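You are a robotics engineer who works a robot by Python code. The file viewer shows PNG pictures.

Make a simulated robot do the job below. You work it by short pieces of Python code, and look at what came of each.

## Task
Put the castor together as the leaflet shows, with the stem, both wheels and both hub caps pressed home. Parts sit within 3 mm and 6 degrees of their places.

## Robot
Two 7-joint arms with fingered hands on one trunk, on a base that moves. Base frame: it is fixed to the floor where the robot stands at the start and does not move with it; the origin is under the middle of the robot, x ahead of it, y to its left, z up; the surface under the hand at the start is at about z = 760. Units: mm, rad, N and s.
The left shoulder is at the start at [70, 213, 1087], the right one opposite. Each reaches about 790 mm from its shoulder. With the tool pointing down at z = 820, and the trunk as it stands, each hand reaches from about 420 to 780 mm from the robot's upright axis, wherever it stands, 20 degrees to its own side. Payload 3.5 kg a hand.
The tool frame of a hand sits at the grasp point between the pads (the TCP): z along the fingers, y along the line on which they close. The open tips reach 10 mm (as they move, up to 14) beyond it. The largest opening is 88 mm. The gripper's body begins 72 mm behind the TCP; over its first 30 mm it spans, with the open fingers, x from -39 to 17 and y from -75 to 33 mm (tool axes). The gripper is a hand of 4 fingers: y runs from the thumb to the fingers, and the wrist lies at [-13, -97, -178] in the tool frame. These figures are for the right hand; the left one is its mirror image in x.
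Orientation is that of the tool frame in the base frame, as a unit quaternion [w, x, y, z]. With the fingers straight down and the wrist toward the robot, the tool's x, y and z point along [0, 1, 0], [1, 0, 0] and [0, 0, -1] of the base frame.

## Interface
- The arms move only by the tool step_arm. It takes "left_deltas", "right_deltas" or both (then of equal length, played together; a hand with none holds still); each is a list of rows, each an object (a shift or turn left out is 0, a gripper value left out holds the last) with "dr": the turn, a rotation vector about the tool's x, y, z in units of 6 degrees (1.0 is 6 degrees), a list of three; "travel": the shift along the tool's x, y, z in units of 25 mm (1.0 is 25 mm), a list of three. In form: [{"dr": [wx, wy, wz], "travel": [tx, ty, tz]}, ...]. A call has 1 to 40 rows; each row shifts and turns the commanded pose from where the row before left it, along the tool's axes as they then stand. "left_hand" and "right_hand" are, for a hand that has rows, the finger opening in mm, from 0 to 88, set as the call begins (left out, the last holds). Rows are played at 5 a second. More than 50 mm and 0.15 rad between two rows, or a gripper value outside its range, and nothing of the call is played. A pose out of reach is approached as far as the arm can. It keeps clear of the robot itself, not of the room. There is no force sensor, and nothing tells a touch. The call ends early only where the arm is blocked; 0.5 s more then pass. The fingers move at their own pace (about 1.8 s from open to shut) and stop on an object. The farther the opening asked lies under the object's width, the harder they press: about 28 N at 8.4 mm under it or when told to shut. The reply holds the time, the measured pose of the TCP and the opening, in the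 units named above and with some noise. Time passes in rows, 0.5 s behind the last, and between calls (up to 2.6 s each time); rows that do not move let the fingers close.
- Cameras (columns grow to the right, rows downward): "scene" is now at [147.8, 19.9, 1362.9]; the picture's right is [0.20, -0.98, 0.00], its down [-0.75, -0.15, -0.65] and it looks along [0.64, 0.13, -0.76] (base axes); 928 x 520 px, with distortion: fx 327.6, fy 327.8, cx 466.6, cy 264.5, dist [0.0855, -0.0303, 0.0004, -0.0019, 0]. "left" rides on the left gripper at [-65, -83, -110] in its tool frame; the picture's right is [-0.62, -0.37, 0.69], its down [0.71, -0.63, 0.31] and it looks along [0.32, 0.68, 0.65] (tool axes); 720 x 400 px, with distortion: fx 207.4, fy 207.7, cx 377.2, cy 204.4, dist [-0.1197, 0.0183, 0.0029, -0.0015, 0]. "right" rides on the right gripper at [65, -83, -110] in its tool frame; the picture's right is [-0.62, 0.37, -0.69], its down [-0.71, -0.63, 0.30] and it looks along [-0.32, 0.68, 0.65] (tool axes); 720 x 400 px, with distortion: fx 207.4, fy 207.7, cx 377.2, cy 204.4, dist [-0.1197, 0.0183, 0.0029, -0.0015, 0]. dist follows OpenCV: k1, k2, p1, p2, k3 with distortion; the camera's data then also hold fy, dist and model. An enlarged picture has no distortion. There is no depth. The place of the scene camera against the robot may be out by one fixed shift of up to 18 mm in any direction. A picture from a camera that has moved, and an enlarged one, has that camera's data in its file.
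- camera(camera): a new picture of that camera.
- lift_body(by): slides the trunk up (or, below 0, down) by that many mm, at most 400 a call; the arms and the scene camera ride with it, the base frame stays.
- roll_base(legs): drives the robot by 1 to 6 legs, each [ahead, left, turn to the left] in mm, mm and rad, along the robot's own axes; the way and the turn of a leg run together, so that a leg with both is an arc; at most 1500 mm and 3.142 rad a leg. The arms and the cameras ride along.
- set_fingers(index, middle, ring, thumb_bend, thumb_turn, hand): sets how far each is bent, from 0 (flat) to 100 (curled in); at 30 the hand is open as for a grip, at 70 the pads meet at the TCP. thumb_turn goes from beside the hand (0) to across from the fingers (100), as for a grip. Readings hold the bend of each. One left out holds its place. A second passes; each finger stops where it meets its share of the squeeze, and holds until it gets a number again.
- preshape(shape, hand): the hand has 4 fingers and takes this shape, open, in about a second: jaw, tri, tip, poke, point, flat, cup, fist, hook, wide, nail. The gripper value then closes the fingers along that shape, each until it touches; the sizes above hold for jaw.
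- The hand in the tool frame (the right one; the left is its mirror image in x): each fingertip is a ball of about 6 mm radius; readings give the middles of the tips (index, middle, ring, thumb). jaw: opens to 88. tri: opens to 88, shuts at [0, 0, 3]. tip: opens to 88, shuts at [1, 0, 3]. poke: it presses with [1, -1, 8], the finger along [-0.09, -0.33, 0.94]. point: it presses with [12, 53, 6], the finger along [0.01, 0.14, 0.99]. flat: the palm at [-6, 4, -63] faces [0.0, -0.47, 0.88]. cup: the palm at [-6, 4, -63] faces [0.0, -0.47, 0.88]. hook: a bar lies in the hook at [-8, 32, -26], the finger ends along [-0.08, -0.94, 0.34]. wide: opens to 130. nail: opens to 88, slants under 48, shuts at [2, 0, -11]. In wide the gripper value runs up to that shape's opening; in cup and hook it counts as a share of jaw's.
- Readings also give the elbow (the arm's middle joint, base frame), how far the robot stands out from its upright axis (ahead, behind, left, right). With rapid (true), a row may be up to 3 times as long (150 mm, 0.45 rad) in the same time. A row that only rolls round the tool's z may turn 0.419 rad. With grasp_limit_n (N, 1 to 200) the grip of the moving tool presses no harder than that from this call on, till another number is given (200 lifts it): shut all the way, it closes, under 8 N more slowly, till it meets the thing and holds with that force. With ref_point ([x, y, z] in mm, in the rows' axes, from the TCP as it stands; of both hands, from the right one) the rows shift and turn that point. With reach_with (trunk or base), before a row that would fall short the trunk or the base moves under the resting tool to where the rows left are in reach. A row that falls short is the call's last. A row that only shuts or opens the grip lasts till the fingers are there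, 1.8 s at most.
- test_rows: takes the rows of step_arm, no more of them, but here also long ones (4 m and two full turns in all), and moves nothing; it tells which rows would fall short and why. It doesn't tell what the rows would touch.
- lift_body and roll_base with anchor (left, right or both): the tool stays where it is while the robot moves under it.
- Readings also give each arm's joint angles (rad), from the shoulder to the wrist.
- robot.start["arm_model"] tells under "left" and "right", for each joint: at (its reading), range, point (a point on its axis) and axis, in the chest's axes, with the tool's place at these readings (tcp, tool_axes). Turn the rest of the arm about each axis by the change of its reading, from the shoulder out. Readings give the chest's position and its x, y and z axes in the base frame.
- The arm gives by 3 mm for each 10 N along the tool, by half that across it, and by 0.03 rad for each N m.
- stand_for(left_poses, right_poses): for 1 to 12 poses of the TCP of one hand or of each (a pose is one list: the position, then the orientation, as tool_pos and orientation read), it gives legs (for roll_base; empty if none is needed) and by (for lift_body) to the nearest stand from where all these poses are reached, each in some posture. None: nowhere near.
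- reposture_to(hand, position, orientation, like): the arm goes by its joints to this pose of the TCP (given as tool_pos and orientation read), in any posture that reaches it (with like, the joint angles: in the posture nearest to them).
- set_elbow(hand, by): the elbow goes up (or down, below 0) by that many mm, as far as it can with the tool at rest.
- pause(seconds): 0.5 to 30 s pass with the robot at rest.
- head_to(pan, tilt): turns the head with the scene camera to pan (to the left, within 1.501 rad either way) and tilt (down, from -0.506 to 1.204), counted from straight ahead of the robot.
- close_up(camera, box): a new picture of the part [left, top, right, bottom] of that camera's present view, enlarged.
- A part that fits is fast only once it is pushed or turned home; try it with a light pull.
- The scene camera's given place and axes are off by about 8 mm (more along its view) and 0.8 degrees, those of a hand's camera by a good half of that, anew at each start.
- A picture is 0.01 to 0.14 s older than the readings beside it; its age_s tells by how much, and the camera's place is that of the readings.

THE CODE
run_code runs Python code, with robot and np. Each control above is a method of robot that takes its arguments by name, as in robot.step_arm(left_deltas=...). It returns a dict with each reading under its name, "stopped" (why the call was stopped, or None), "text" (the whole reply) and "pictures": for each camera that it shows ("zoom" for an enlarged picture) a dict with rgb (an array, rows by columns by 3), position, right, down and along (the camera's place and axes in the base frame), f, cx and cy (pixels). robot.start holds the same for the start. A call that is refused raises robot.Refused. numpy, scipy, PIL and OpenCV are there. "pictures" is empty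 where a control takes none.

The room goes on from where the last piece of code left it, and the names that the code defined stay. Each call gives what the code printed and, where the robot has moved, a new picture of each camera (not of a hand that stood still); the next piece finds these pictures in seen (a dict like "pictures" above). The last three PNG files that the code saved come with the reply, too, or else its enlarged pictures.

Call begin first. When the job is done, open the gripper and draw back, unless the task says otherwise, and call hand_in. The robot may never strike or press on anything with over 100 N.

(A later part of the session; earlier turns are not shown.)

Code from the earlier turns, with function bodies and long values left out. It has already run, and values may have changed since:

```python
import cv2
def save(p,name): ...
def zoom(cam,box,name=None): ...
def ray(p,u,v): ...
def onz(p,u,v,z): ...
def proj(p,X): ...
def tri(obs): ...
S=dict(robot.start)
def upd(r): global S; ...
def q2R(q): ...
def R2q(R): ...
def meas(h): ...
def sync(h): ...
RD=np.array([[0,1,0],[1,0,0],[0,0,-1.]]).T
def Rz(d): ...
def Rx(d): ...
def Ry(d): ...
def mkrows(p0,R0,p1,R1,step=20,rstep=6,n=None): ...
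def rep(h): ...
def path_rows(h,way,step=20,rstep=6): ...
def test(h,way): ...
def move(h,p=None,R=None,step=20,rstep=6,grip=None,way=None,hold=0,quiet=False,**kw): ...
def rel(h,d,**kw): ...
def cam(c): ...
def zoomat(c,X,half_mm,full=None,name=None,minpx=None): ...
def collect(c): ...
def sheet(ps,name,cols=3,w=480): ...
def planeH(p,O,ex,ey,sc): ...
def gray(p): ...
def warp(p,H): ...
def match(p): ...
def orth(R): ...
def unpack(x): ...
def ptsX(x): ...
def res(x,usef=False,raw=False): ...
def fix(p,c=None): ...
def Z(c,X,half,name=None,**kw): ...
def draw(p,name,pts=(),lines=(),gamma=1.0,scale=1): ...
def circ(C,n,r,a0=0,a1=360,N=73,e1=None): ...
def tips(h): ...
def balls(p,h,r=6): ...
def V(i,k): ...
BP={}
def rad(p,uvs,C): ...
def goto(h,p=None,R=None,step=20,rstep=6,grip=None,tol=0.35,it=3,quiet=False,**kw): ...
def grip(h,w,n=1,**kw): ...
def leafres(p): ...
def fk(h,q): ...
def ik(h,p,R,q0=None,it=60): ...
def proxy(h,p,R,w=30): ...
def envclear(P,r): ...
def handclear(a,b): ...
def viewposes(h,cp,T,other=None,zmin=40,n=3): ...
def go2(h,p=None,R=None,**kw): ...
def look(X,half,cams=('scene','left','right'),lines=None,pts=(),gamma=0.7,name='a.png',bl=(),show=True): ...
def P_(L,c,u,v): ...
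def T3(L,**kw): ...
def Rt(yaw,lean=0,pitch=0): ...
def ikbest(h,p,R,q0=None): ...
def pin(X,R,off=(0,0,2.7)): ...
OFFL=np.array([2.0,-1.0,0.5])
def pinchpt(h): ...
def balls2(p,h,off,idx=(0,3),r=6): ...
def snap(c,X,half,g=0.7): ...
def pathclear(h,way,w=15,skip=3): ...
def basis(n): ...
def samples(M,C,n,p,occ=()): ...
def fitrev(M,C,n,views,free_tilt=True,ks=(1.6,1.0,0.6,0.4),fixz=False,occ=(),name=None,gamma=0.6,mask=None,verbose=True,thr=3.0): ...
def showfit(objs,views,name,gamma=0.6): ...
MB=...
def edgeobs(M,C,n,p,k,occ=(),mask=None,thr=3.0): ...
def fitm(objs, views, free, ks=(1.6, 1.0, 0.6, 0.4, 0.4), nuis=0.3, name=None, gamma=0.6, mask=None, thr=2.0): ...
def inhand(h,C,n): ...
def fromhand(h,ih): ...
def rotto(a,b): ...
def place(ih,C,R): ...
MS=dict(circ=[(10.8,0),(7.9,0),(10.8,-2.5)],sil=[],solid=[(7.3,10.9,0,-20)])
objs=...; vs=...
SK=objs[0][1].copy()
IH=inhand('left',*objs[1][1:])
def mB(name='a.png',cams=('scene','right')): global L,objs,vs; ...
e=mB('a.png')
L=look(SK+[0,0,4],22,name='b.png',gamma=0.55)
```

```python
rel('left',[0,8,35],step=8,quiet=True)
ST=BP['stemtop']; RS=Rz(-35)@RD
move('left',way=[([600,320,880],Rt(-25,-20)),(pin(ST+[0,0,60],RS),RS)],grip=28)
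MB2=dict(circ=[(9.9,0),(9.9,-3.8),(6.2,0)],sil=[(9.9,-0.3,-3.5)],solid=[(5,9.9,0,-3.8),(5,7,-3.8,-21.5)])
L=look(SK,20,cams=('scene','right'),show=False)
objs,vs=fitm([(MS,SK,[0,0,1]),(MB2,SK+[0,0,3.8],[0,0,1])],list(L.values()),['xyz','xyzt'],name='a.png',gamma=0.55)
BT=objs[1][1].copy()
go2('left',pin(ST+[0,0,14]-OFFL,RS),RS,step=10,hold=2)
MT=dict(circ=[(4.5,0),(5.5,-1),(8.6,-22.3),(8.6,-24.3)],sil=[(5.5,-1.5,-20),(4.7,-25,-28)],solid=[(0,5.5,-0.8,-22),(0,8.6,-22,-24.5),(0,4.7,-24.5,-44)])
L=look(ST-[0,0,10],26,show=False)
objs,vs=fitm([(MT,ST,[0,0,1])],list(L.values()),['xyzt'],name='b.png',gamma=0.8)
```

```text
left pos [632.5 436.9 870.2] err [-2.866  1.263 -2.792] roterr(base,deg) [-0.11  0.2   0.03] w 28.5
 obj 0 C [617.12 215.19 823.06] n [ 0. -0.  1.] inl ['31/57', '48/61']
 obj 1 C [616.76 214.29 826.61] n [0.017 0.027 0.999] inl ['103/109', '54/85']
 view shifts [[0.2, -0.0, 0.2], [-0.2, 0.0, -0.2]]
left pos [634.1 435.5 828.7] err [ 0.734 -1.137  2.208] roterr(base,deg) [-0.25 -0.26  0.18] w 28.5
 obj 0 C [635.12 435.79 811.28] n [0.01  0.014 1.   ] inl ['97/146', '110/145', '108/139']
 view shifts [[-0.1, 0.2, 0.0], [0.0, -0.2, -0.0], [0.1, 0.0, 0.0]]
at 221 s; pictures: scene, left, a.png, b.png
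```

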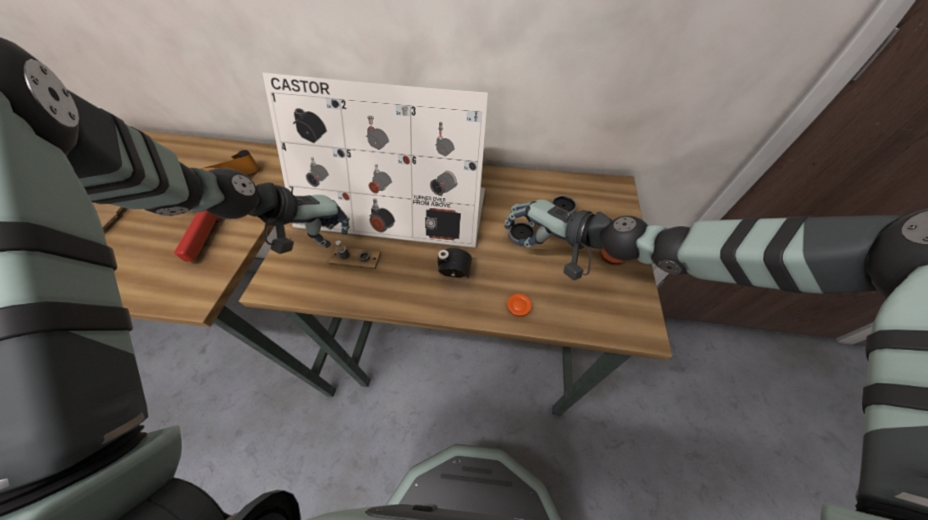

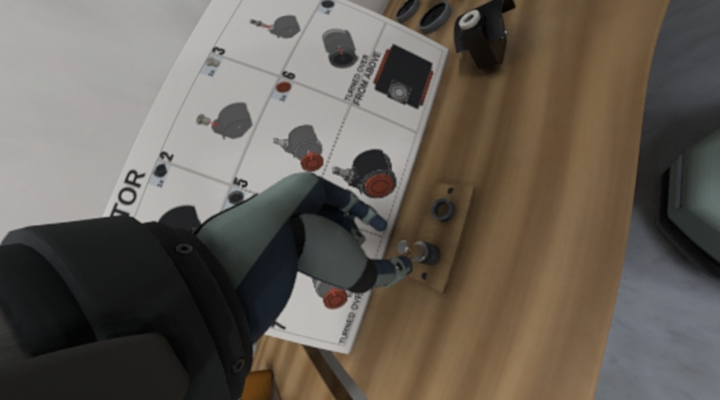

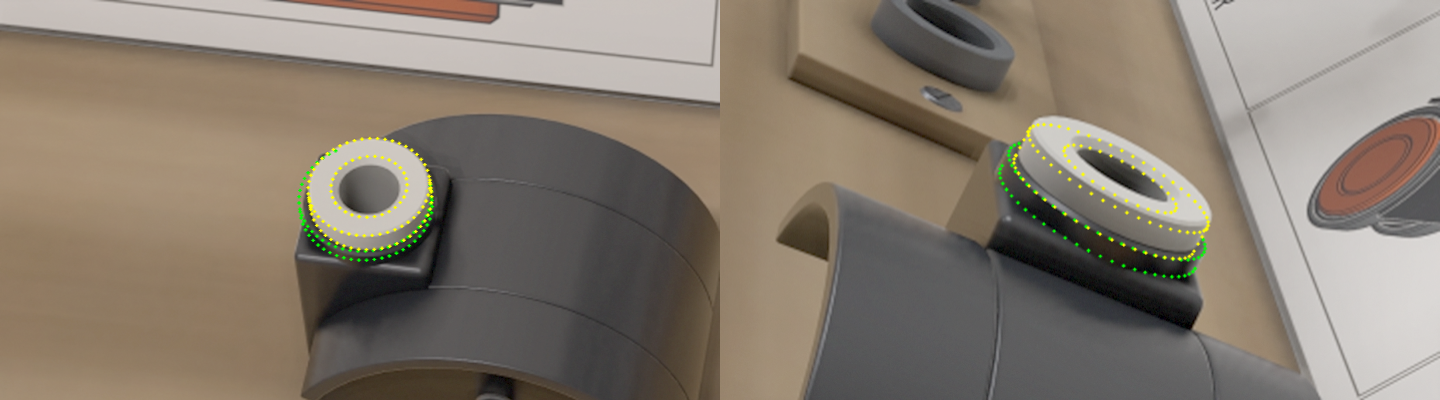

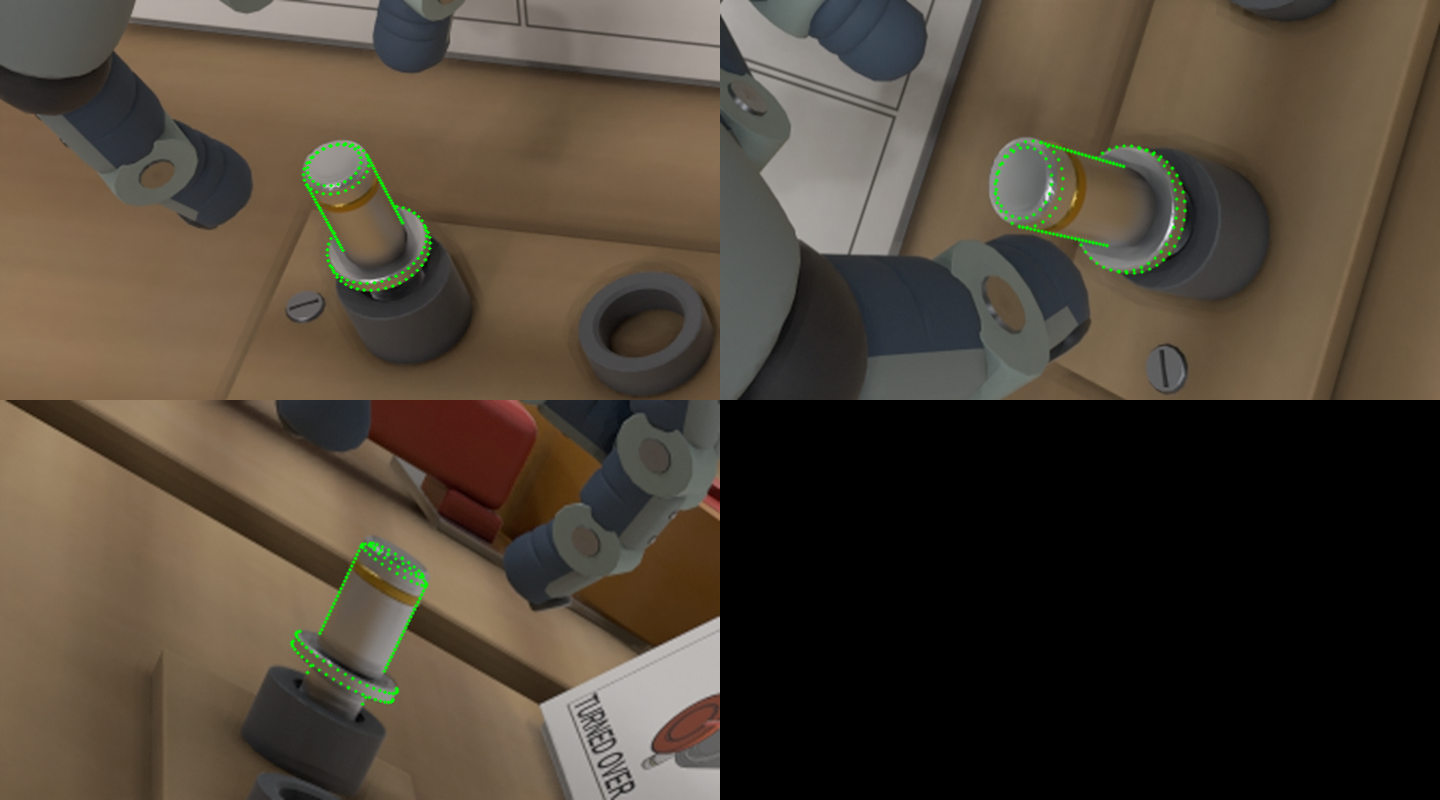

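```python
MT=dict(circ=[(4.5,0),(5.5,-1),(8.6,-23.2),(8.6,-25.0)],sil=[(5.5,-1.5,-21),(4.7,-26,-29)],solid=[(0,5.5,-0.8,-23),(0,8.6,-23,-25.2),(0,4.7,-25.2,-45)])
ST=objs[0][1]+[0,0,0.8]
PL=np.array([-0.4,1.2,1.6])
def truepin(h,off): p,R=meas(h); return p+R@off
G=ST-[0,0,13]
rel('left',G-truepin('left',PL),step=6,hold=2)
L=look(G,22,show=False)
objs,vs=fitm([(MT,ST,[0,0,1])],list(L.values()),['xyzt'],name='a.png',gamma=0.8)
shl=vs[1]['position']-L['left']['position']
print('stem - pinch in tool axes',meas('left')[1].T@(objs[0][1]-13*objs[0][2]-shl-truepin('left',PL)), S['left_fingertips'])
```

```text
left pos [636.6 438.2 799.7] err [2.98  0.249 1.233] roterr(base,deg) [-0.15 -0.21  0.18] w 28.5
 obj 0 C [635.08 435.56 812.74] n [0.007 0.001 1.   ] inl ['114/156', '121/157', '103/156']
 view shifts [[0.1, 0.3, 0.2], [-0.2, -0.3, -0.3], [0.1, 0.0, 0.1]]
stem - pinch in tool axes [-2.332 -1.05  -1.966] [[0.3, 20.2, 2.2], [7.6, -2.5, -39.0], [21.3, -5.6, -46.0], [0.0, -20.2, 3.0]]
at 223 s; pictures: scene, left, a.png
```

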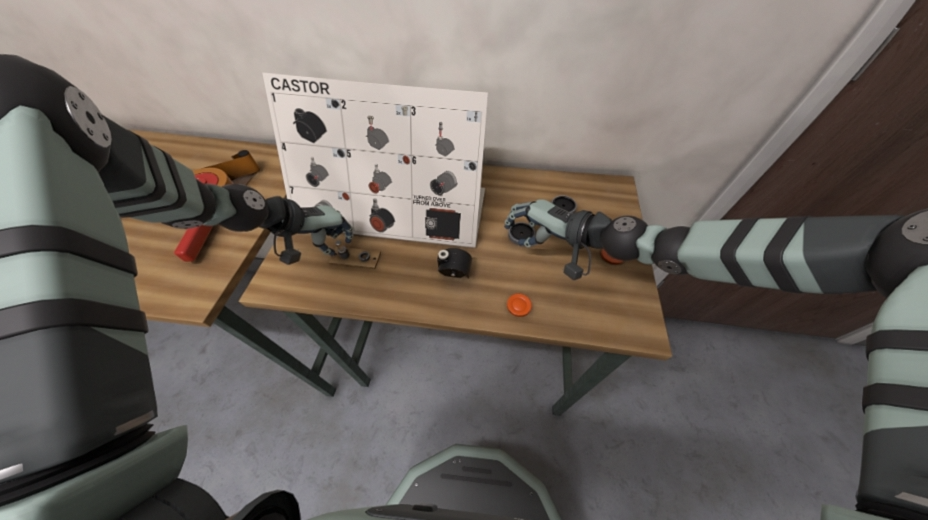

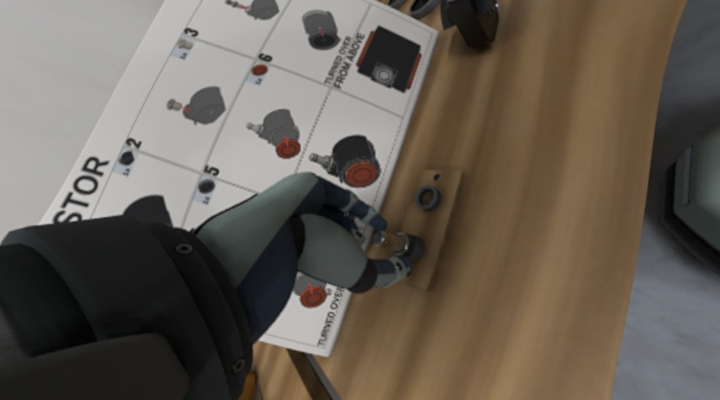

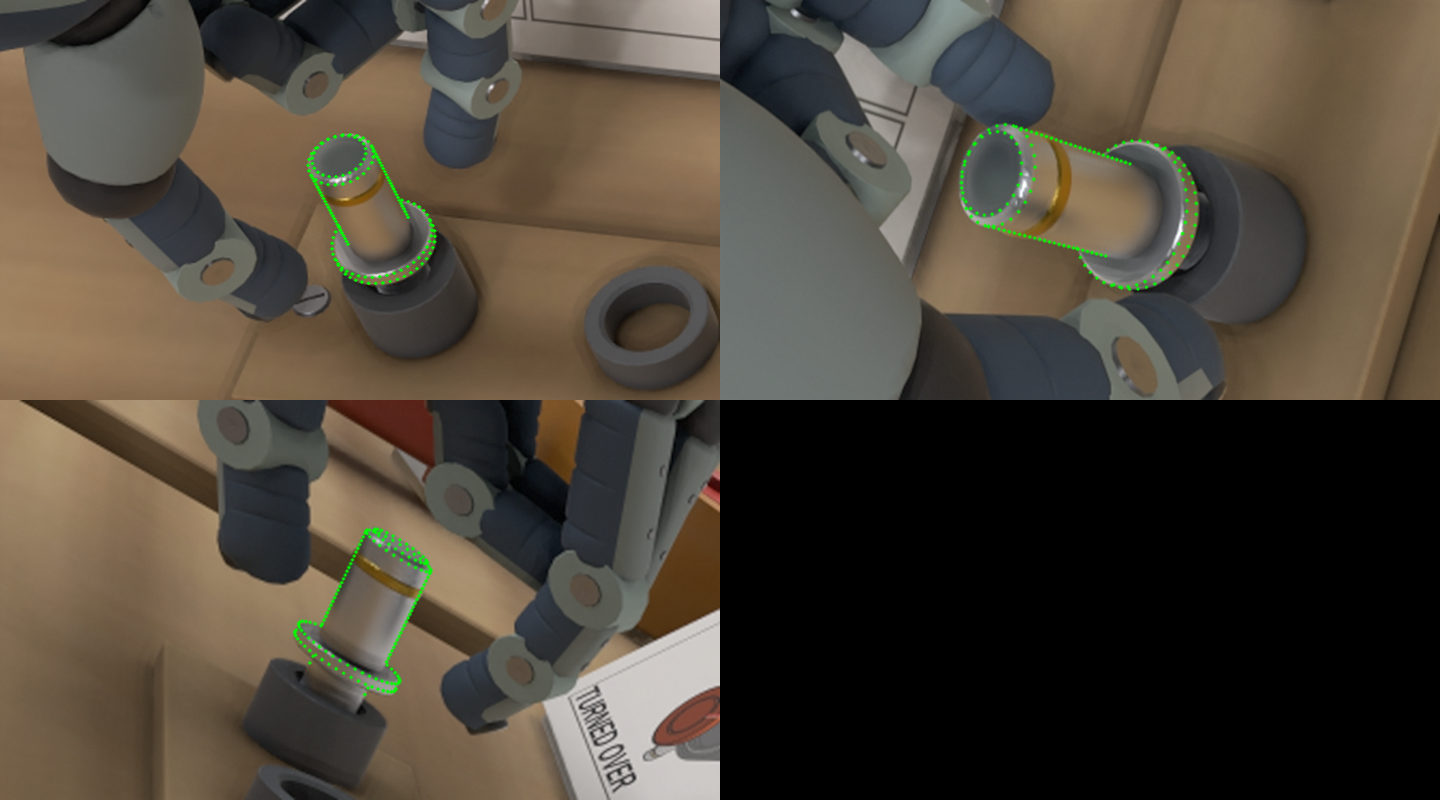

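```python
L2=dict(zip(L,vs))
ti=T3(L2,scene=(458,136),left=(1003,78),right=(474,690)); tt=T3(L2,scene=(272,282),left=(1165,352),right=(267,546))
p_,R_=meas('left'); print('tips in tool',R_.T@(ti-p_),R_.T@(tt-p_),'stem',R_.T@(objs[0][1]-13*objs[0][2]-p_))
ST=objs[0][1].copy()
rel('left',R_@np.array([-2.3,-1,-1.0]),hold=2); grip('left',18,2)
L=look(G,22,show=False)
objs,vs=fitm([(MT,ST,[0,0,1])],list(L.values()),['xyzt'],name='a.png',gamma=0.8)
shl=vs[1]['position']-L['left']['position']
print('stem - pinch in tool axes',meas('left')[1].T@(objs[0][1]-13*objs[0][2]-shl-truepin('left',PL)), S['left_fingertips'])
```

```text
[652.653 424.55  797.739] [0.31 0.55 0.26]
[619.155 447.801 796.603] [0.28 0.35 0.56]
tips in tool [-2.04  20.963  2.054] [ -2.078 -19.818   3.009] stem [-3.099  0.191 -0.036]
left pos [632.8 436.6 801. ] err [ 1.318 -0.036  1.538] roterr(base,deg) [-0.15 -0.21  0.18] w 28.5
left w 18.1 [[0.5, 13.7, 2.9], [7.4, -3.3, -41.7], [21.5, -6.4, -49.1], [-1.2, -12.5, 2.7]] [63.0, 95.0, 97.0, 62.0, 100.0]
 obj 0 C [635.2  435.91 812.68] n [0.006 0.003 1.   ] inl ['111/149', '96/131', '117/150']
 view shifts [[0.2, 0.4, 0.3], [-0.2, -0.5, -0.4], [0.0, 0.0, 0.0]]
stem - pinch in tool axes [ 1.485  0.83  -0.635] [[0.5, 13.7, 2.9], [7.4, -3.3, -41.7], [21.5, -6.4, -49.1], [-1.2, -12.5, 2.7]]
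at 225 s; pictures: scene, left, a.png
```

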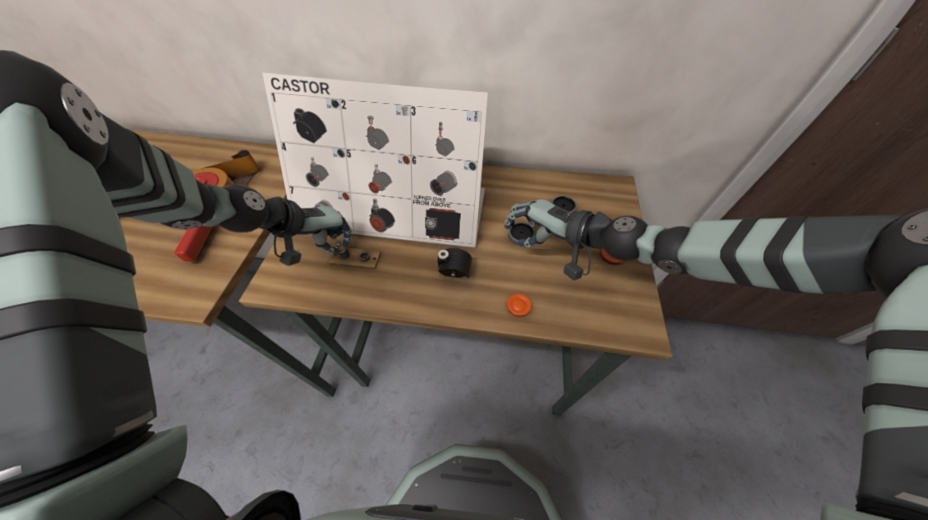

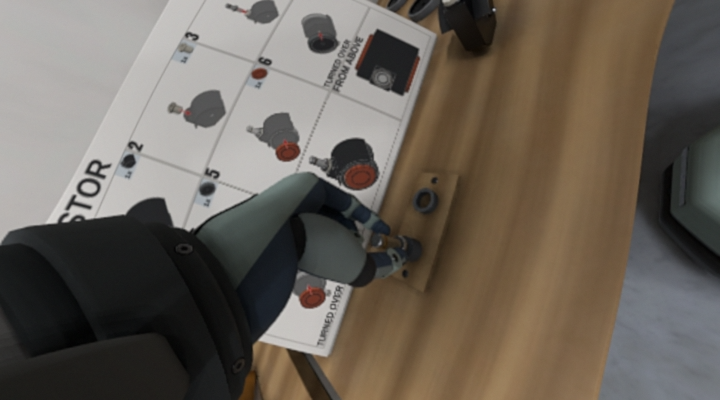

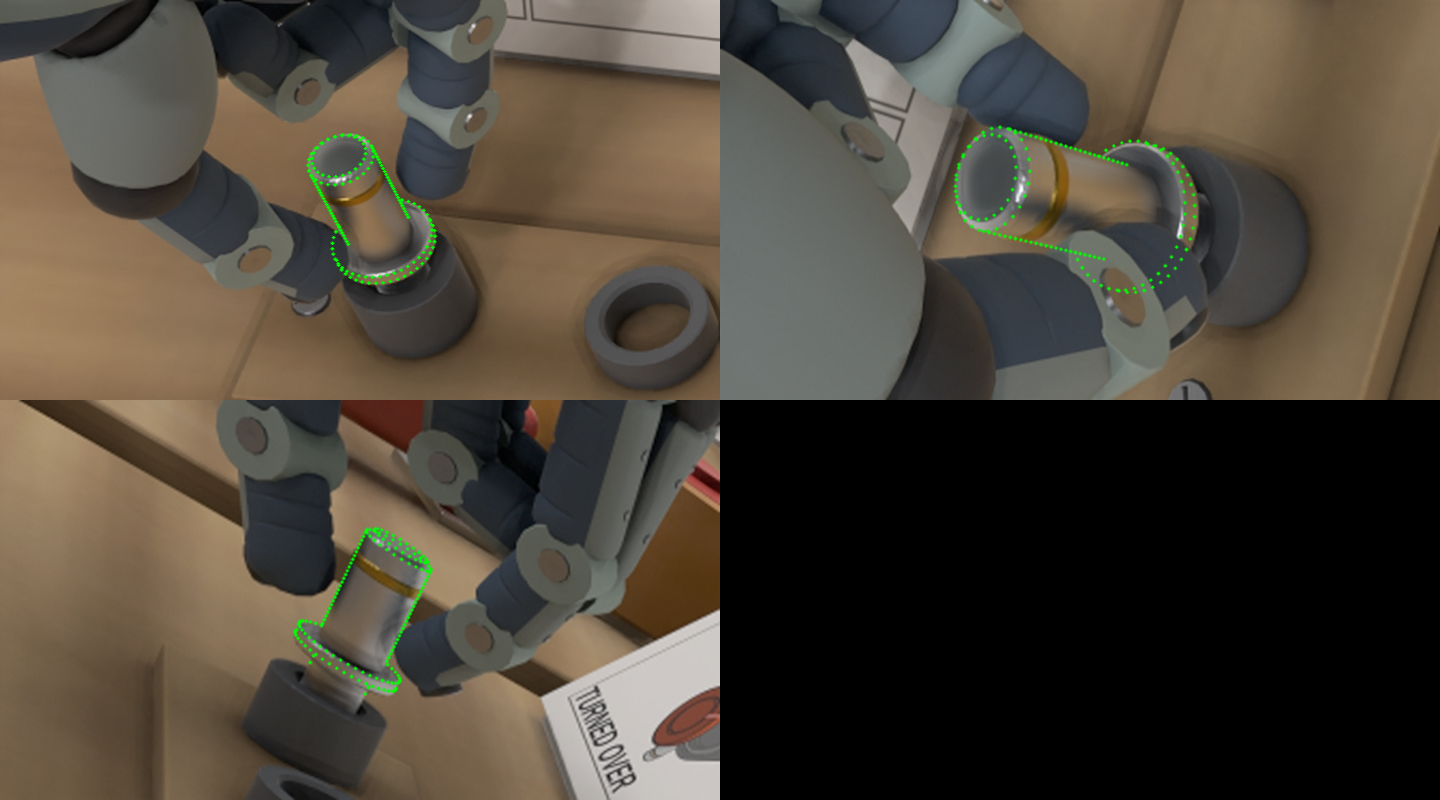

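```python
PL=np.array([-1.7,0.6,2.3])
def mStem(name='a.png'):
    global objs,vs,L
    L=look(G,22,show=False)
    objs,vs=fitm([(MT,ST,[0,0,1])],list(L.values()),['xyzt'],name=name,gamma=0.8)
    shl=vs[1]['position']-L['left']['position']
    e=meas('left')[1].T@(objs[0][1]-13.5*objs[0][2]-shl-truepin('left',PL));print('stem - pinch',e);return e
e=np.array([2.8,1.4,-0.5])
for i in range(4):
    rel('left',meas('left')[1]@(e*0.75),hold=2,quiet=True); e=mStem()
    if abs(e[0])<0.8 and abs(e[1])<1.3: break
```

```text
obj 0 C [635.08 435.52 812.72] n [0.007 0.001 1.   ] inl ['114/156', '104/143', '110/155']
 view shifts [[0.1, 0.2, 0.2], [-0.2, -0.3, -0.3], [0.1, 0.1, 0.2]]
stem - pinch [-0.82  -0.614 -0.256]
 obj 0 C [635.41 436.27 812.79] n [0.007 0.005 1.   ] inl ['116/156', '112/145', '115/148']
 view shifts [[0.2, 0.7, 0.5], [-0.5, -0.7, -0.7], [0.2, 0.0, 0.1]]
stem - pinch [ 1.524  0.82  -1.973]
 obj 0 C [634.83 435.64 812.46] n [0.007 0.003 1.   ] inl ['111/156', '118/143', '108/149']
 view shifts [[-0.2, 0.3, 0.0], [0.4, -0.3, 0.1], [-0.2, 0.0, -0.1]]
stem - pinch [-0.765 -2.261  0.556]
 obj 0 C [634.92 435.67 812.75] n [0.009 0.006 1.   ] inl ['121/158', '118/149', '107/150']
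 view shifts [[0.0, 0.3, 0.2], [0.1, -0.4, -0.3], [-0.1, 0.1, 0.1]]
stem - pinch [-0.776  0.612 -0.727]
at 228 s; pictures: scene, left, a.png
```

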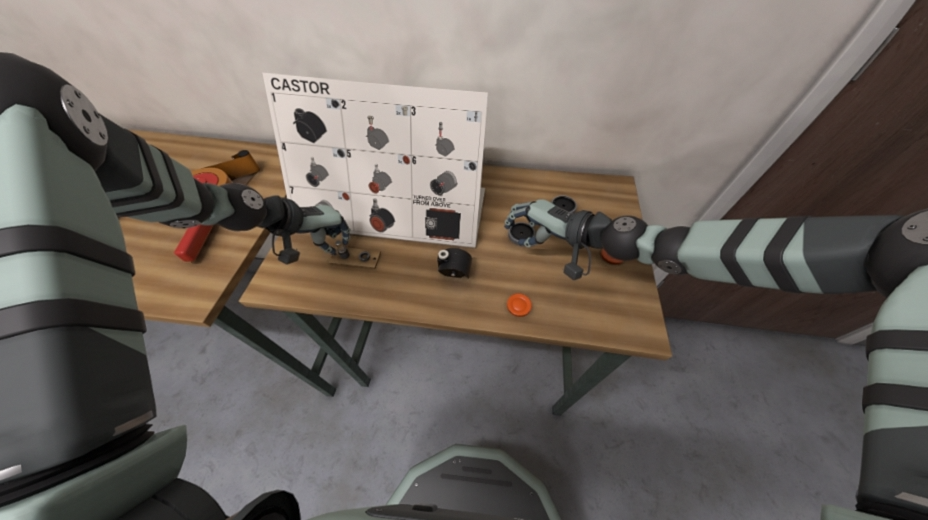

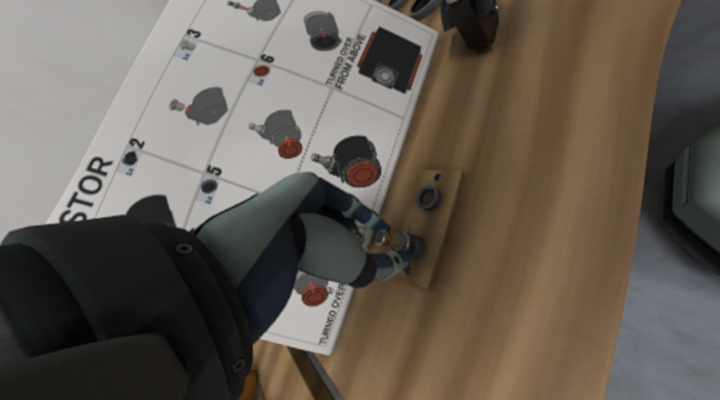

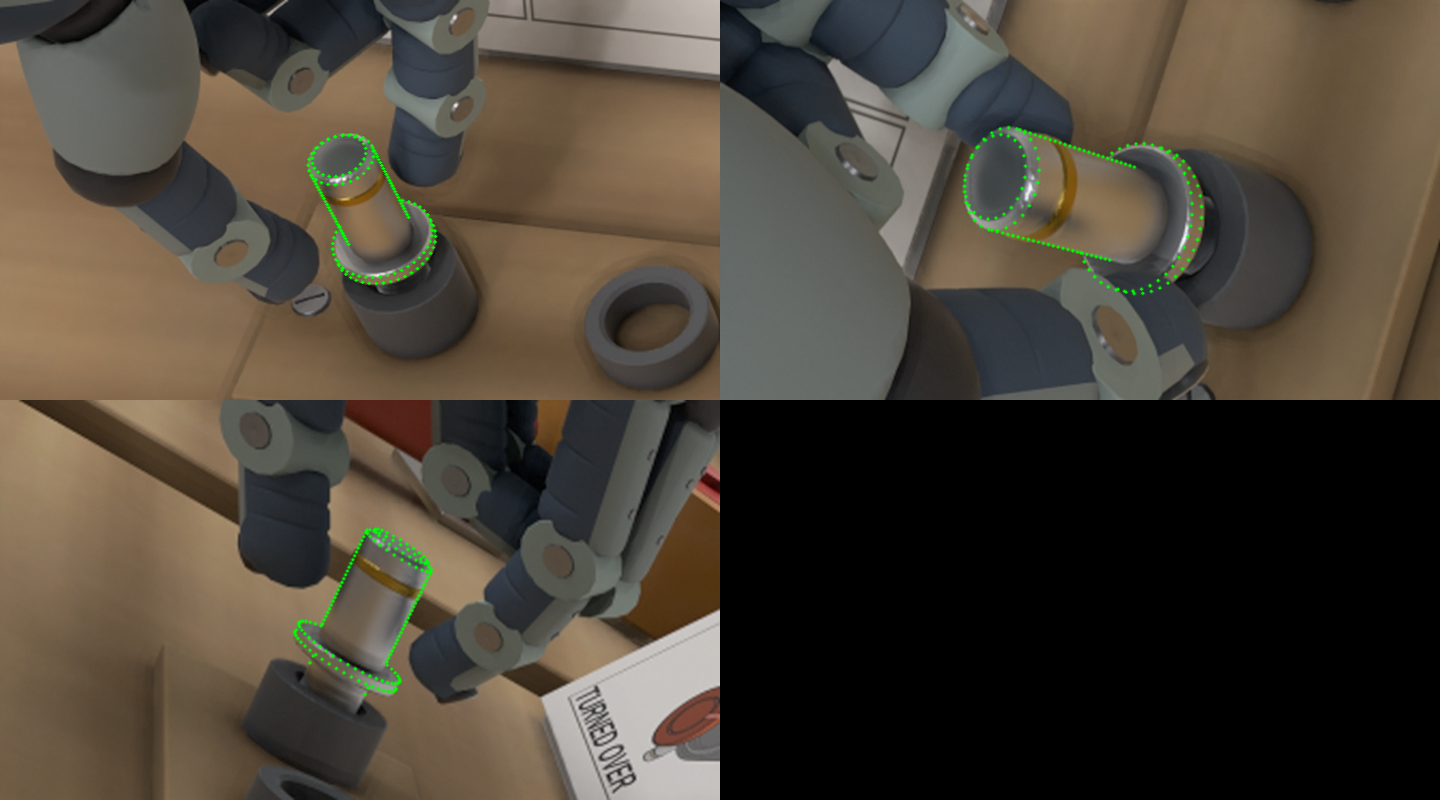

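```python
grip('left',0,6,grasp_limit_n=4)
ims=[snap('left',truepin('left',PL),20)]
rel('left',[0,0,7],step=2,hold=1); ims.append(snap('left',truepin('left',PL),20))
upd(robot.pause(seconds=5)); ims.append(snap('left',truepin('left',PL),20)); ims.append(snap('right',truepin('left',PL)-[0,0,10],26))
print(S['left_gripper_width'],S['left_fingertips'])
sheet(ims,'a.png',2,600)
```

```text
left w 3.1 [[-0.9, 9.0, 4.3], [7.2, -3.6, -44.2], [21.8, -5.0, -51.0], [0.6, -10.1, 3.3]] [65.0, 97.0, 99.0, 68.0, 100.0]
left pos [634.6 438.4 809. ] err [ 2.354 -0.208  0.912] roterr(base,deg) [-0.25 -0.26  0.18] w 3.1
3.1 [[-0.9, 9.0, 4.3], [7.2, -3.6, -44.2], [21.8, -5.0, -51.0], [0.6, -10.1, 3.3]]
at 235 s; pictures: scene, left, a.png
```

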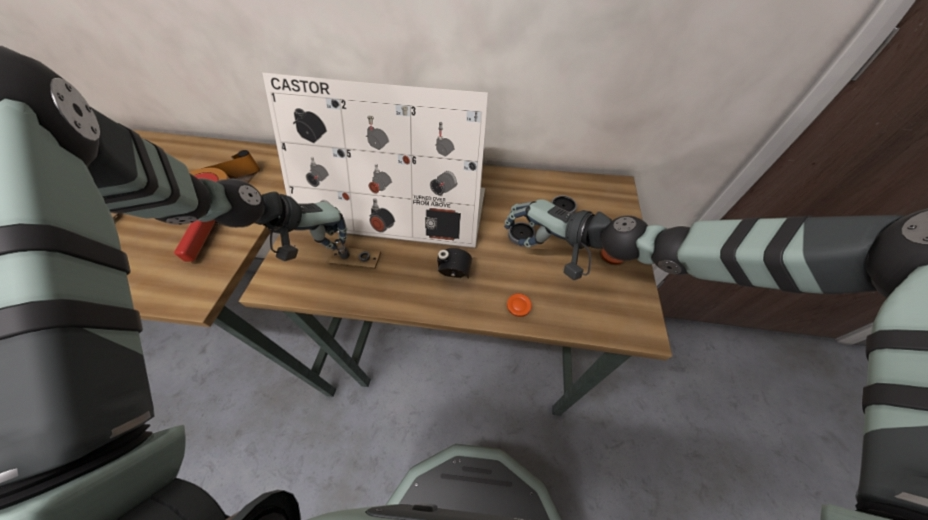

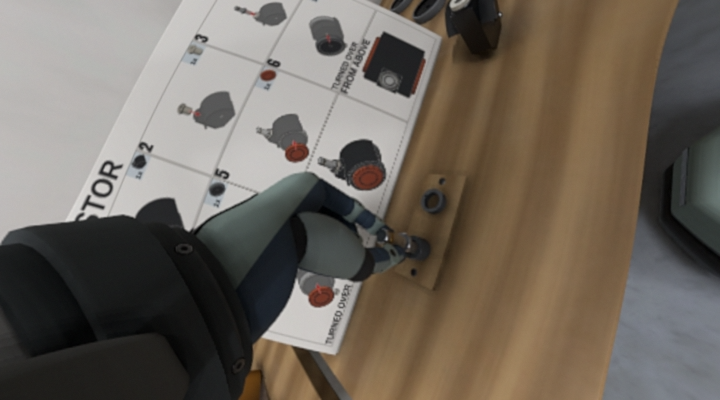

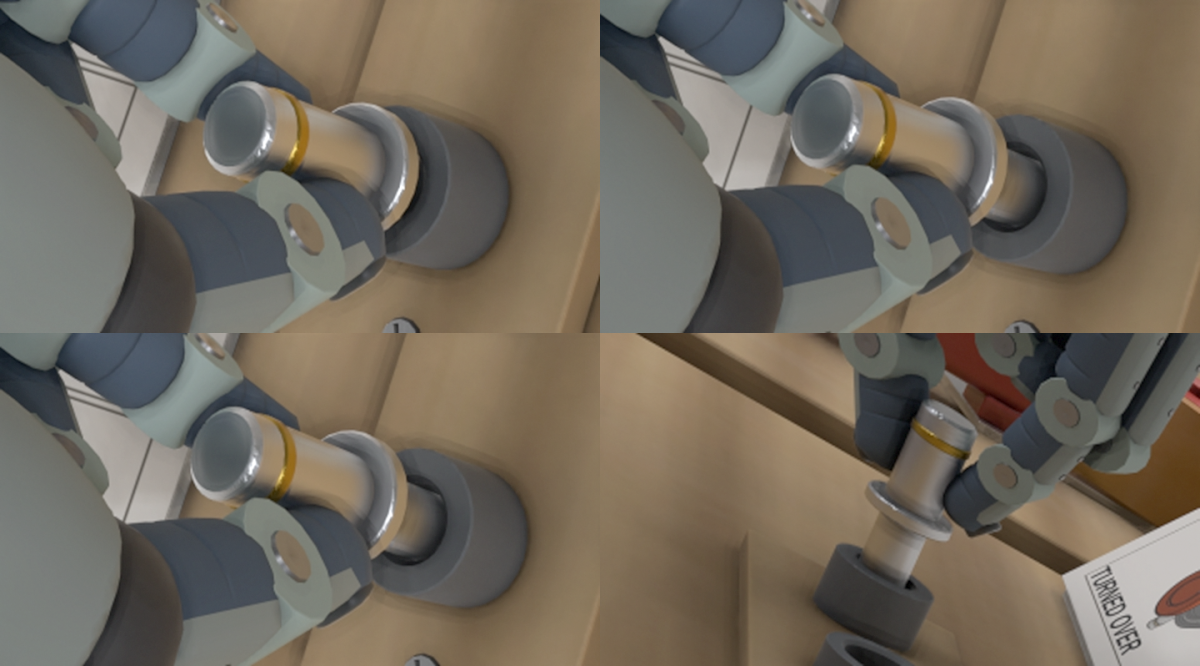

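```python
rel('left',[0,0,14],step=3,quiet=True); rel('left',[-5,0,14],step=5,hold=2)
Cg=truepin('left',PL)+[0,0,14]
MT=dict(circ=[(4.5,0),(5.5,-1),(8.6,-23.2),(8.6,-25.0),(4.6,-44)],sil=[(5.5,-1.5,-21),(4.6,-27,-43)],solid=[(0,5.5,-0.8,-23),(0,8.6,-23,-25.2),(0,4.6,-25.2,-45)])
L=look(Cg-[0,0,24],28,gamma=0.8,name='b.png')
objs,vs=fitm([(MT,Cg,[0,0,1])],list(L.values()),['xyzt'],ks=(3,2,1.2,0.6,0.4,0.4),name='a.png',gamma=0.8)
```

```text
left pos [629.4 438.8 837.6] err [2.154 0.192 1.512] roterr(base,deg) [-0.15 -0.21  0.18] w 3.1
 obj 0 C [627.99 434.08 849.11] n [-0.008 -0.054  0.999] inl ['115/167', '125/171', '116/193']
 view shifts [[-0.3, -0.3, -0.4], [0.2, 0.2, -0.0], [0.1, 0.1, 0.4]]
at 238 s; pictures: scene, left, b.png, a.png
```

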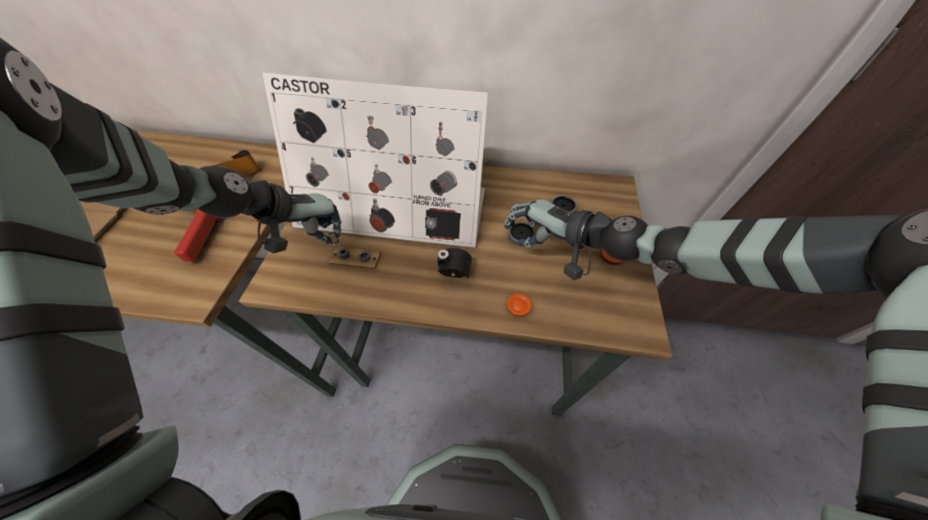

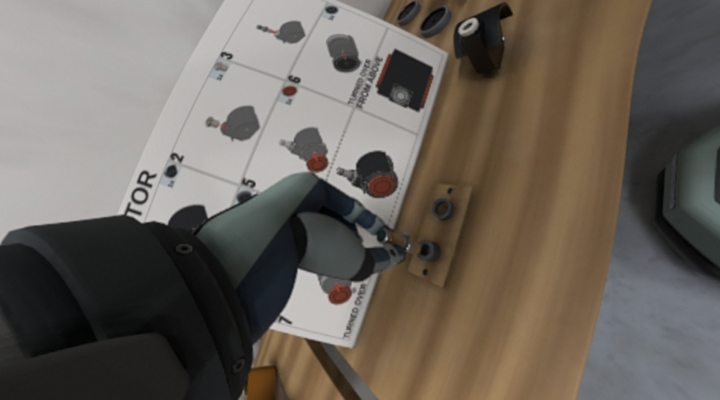

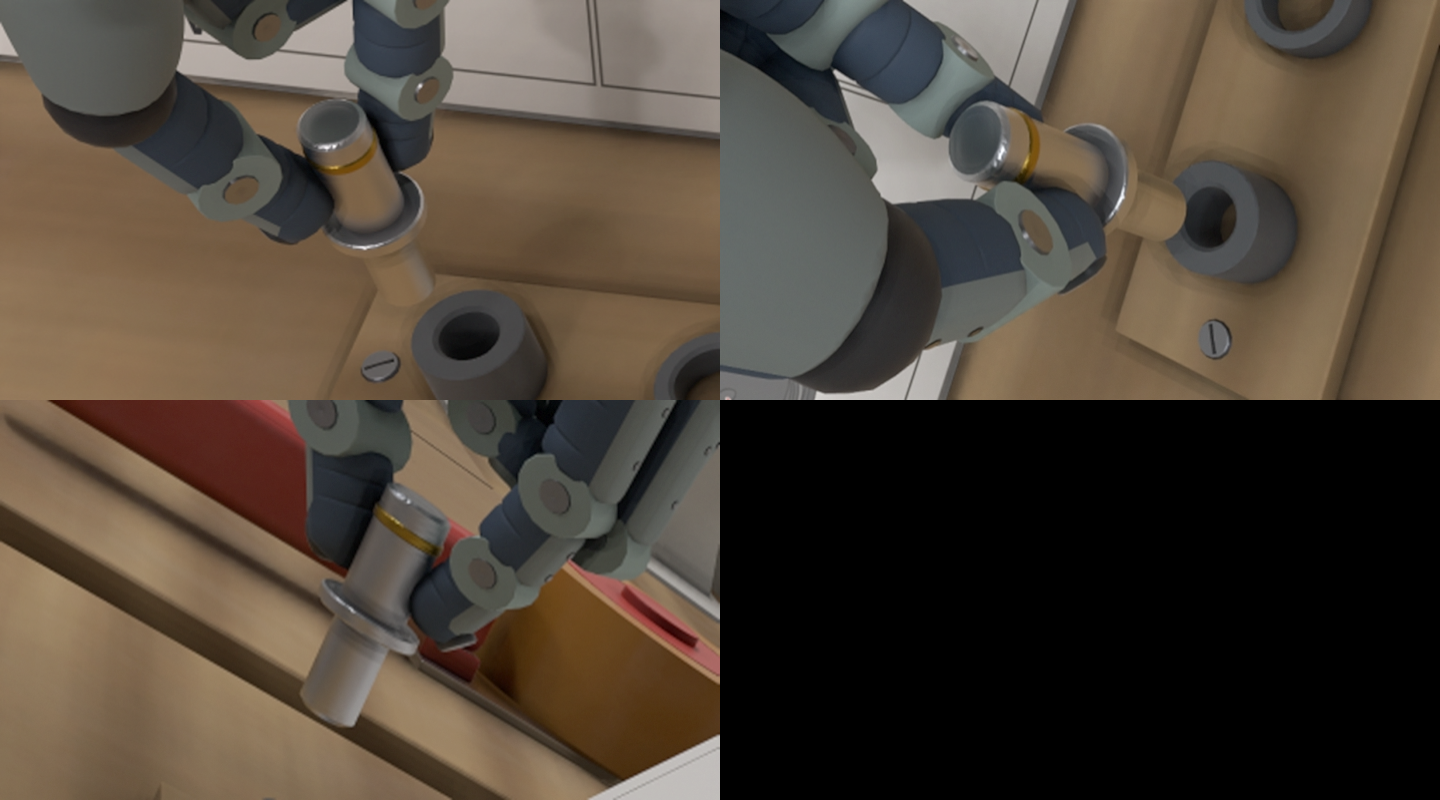

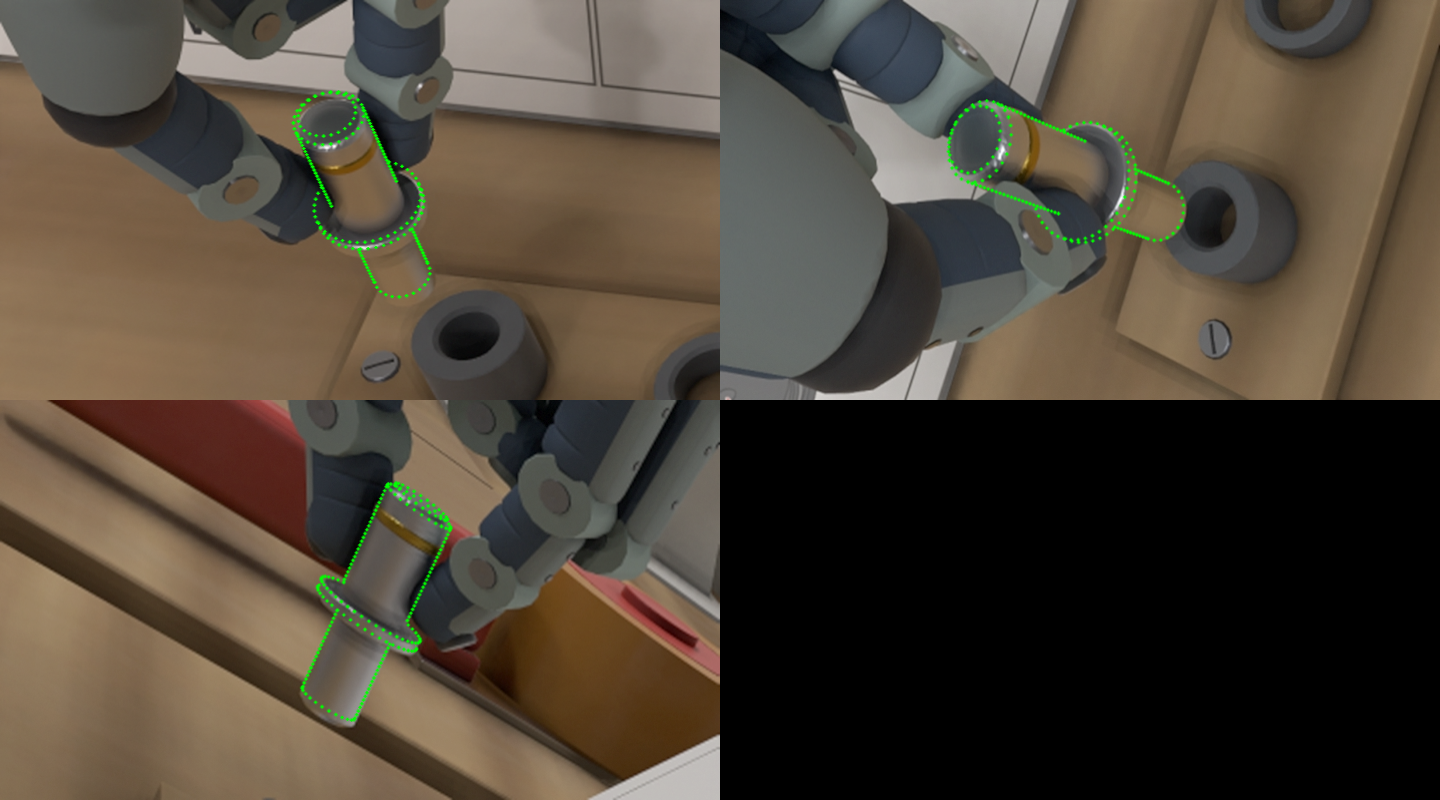

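```python
def coarse(M,C,n,views,rng=3.0,occ=(),mask=None):
    obs=[]
    for p in views:
        if 'blur' not in p: p['blur']=cv2.GaussianBlur(((np.asarray(p['rgb'])/255.)**0.6*255).astype('float32'),(0,0),1.0)
        X,T=samples(M,C,n,p,occ)
        if mask is not None: m_=mask(p,X);X=X[m_];T=T[m_]
        uv=proj(p,X);t=proj(p,X+0.1*T)-uv;t/=np.linalg.norm(t,axis=1)[:,None]+1e-9
        im=cv2.GaussianBlur(p['blur'],(0,0),0.8);gx=cv2.Sobel(im,-1,1,0)/8;gy=cv2.Sobel(im,-1,0,1)/8
        k=p['f']/((C-p['position'])@p['along']);R_=int(rng*k);best=(-1,0,0);st=max(1,R_//20)
        for dx in range(-R_,R_+1,st):
            for dy in range(-R_,R_+1,st):
                u=np.clip((uv[:,0]+dx).round().astype(int),0,im.shape[1]-1);v=np.clip((uv[:,1]+dy).round().astype(int),0,im.shape[0]-1)
                gn=np.linalg.norm(-gx[v,u]*t[:,1:]+gy[v,u]*t[:,:1],axis=1);gt=np.linalg.norm(gx[v,u]*t[:,:1]+gy[v,u]*t[:,1:],axis=1)
                s=np.clip(gn-2*gt,0,8).sum()
                if s>best[0]: best=(s,dx,dy)
        c=proj(p,C);obs.append((p,c[0]+best[1],c[1]+best[2]))
    A=0.02*np.eye(3);b=0.02*C
    for p,u,v in obs:
        o,d=ray(p,u,v);Mx=np.eye(3)-np.outer(d,d);A=A+Mx;b=b+Mx@o
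    return np.linalg.solve(A,b)
MT=dict(circ=[(4.2,0),(5.25,-4.9),(5.25,-6.1),(8.3,-23.1),(8.3,-25.0),(3.6,-45.6)],sil=[(5.25,-1.5,-21),(4.5,-27,-43.5)],solid=[(0,5.25,-0.8,-23),(0,8.3,-23,-25.2),(0,4.5,-25.2,-44.6)])
C_=coarse(MT,objs[0][1],objs[0][2],list(L.values()))
objs,vs=fitm([(MT,C_,objs[0][2])],list(L.values()),['xyzt'],name='b.png',gamma=0.8)
IH=inhand('left',*objs[0][1:]);print(IH)
Rs=rotto(objs[0][2],np.array([0,0,1.]))@meas('left')[1]
Rs=Rz(-25)@Rs
sync('left')
move('left',way=[(place(IH,[620,400,885],Rs),Rs)],step=8,rstep=3)
if S['left_gripper_width']>1.5: move('left',way=[(place(IH,BT+[0,0,62],Rs),Rs)],step=10)
if S['left_gripper_width']>1.5: go2('left',place(IH,BT+[0,0,45.6+7],Rs),Rs,step=4,hold=2)
def mT(name='a.png',cams=('scene','right','left'),half=32,zc=24):
    global objs,vs,L
    L=look(BT+[0,0,zc],half,cams=cams,show=False);V_=list(L.values())
    C_,n_=fromhand('left',IH);C_=coarse(MT,C_,n_,V_)
    B_=coarse(MB2,BT,np.array([0,0,1.]),V_,2.0,occ=[(MT,C_,n_)])
    objs,vs=fitm([(MB2,B_,[0,0,1]),(MT,C_,n_)],V_,['xyz','xyzt'],name=name,gamma=0.7)
    e=objs[1][1]-45.6*objs[1][2]-objs[0][1]; print('pin end - bushing top',e.round(2)); return e
e=mT()
```

```text
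obj 0 C [627.74 433.43 848.19] n [-0.016 -0.071  0.997] inl ['101/174', '105/162', '121/207']
 view shifts [[-0.2, -0.1, -0.2], [-0.1, 0.1, -0.1], [0.3, 0.0, 0.3]]
(array([ -5.354,   1.748, -10.578]), array([-0.068,  0.032, -0.997]))
left pos [623.7 402.6 873.6] err [ 0.409 -0.936 -0.433] roterr(base,deg) [ 0.31 -0.11 -0.03] w 3.1
left pos [618.8 216.8 877.2] err [-1.247 -1.026 -0.439] roterr(base,deg) [ 0.31 -0.1   0.08] w 3.1
left pos [621.3 216.8 868.1] err [ 1.253 -1.026 -0.139] roterr(base,deg) [-0.27 -0.14  0.09] w 3.1
 obj 0 C [616.02 214.4  828.3 ] n [0. 0. 1.] inl ['77/95', '96/113', '79/97']
 obj 1 C [616.85 213.71 881.2 ] n [0.003 0.012 1.   ] inl ['104/186', '112/209', '92/158']
 view shifts [[0.4, 0.3, 0.4], [0.0, -0.1, -0.4], [-0.4, -0.2, 0.0]]
pin end - bushing top [ 0.7  -1.25  7.31]
at 246 s; pictures: scene, left, b.png, a.png
```

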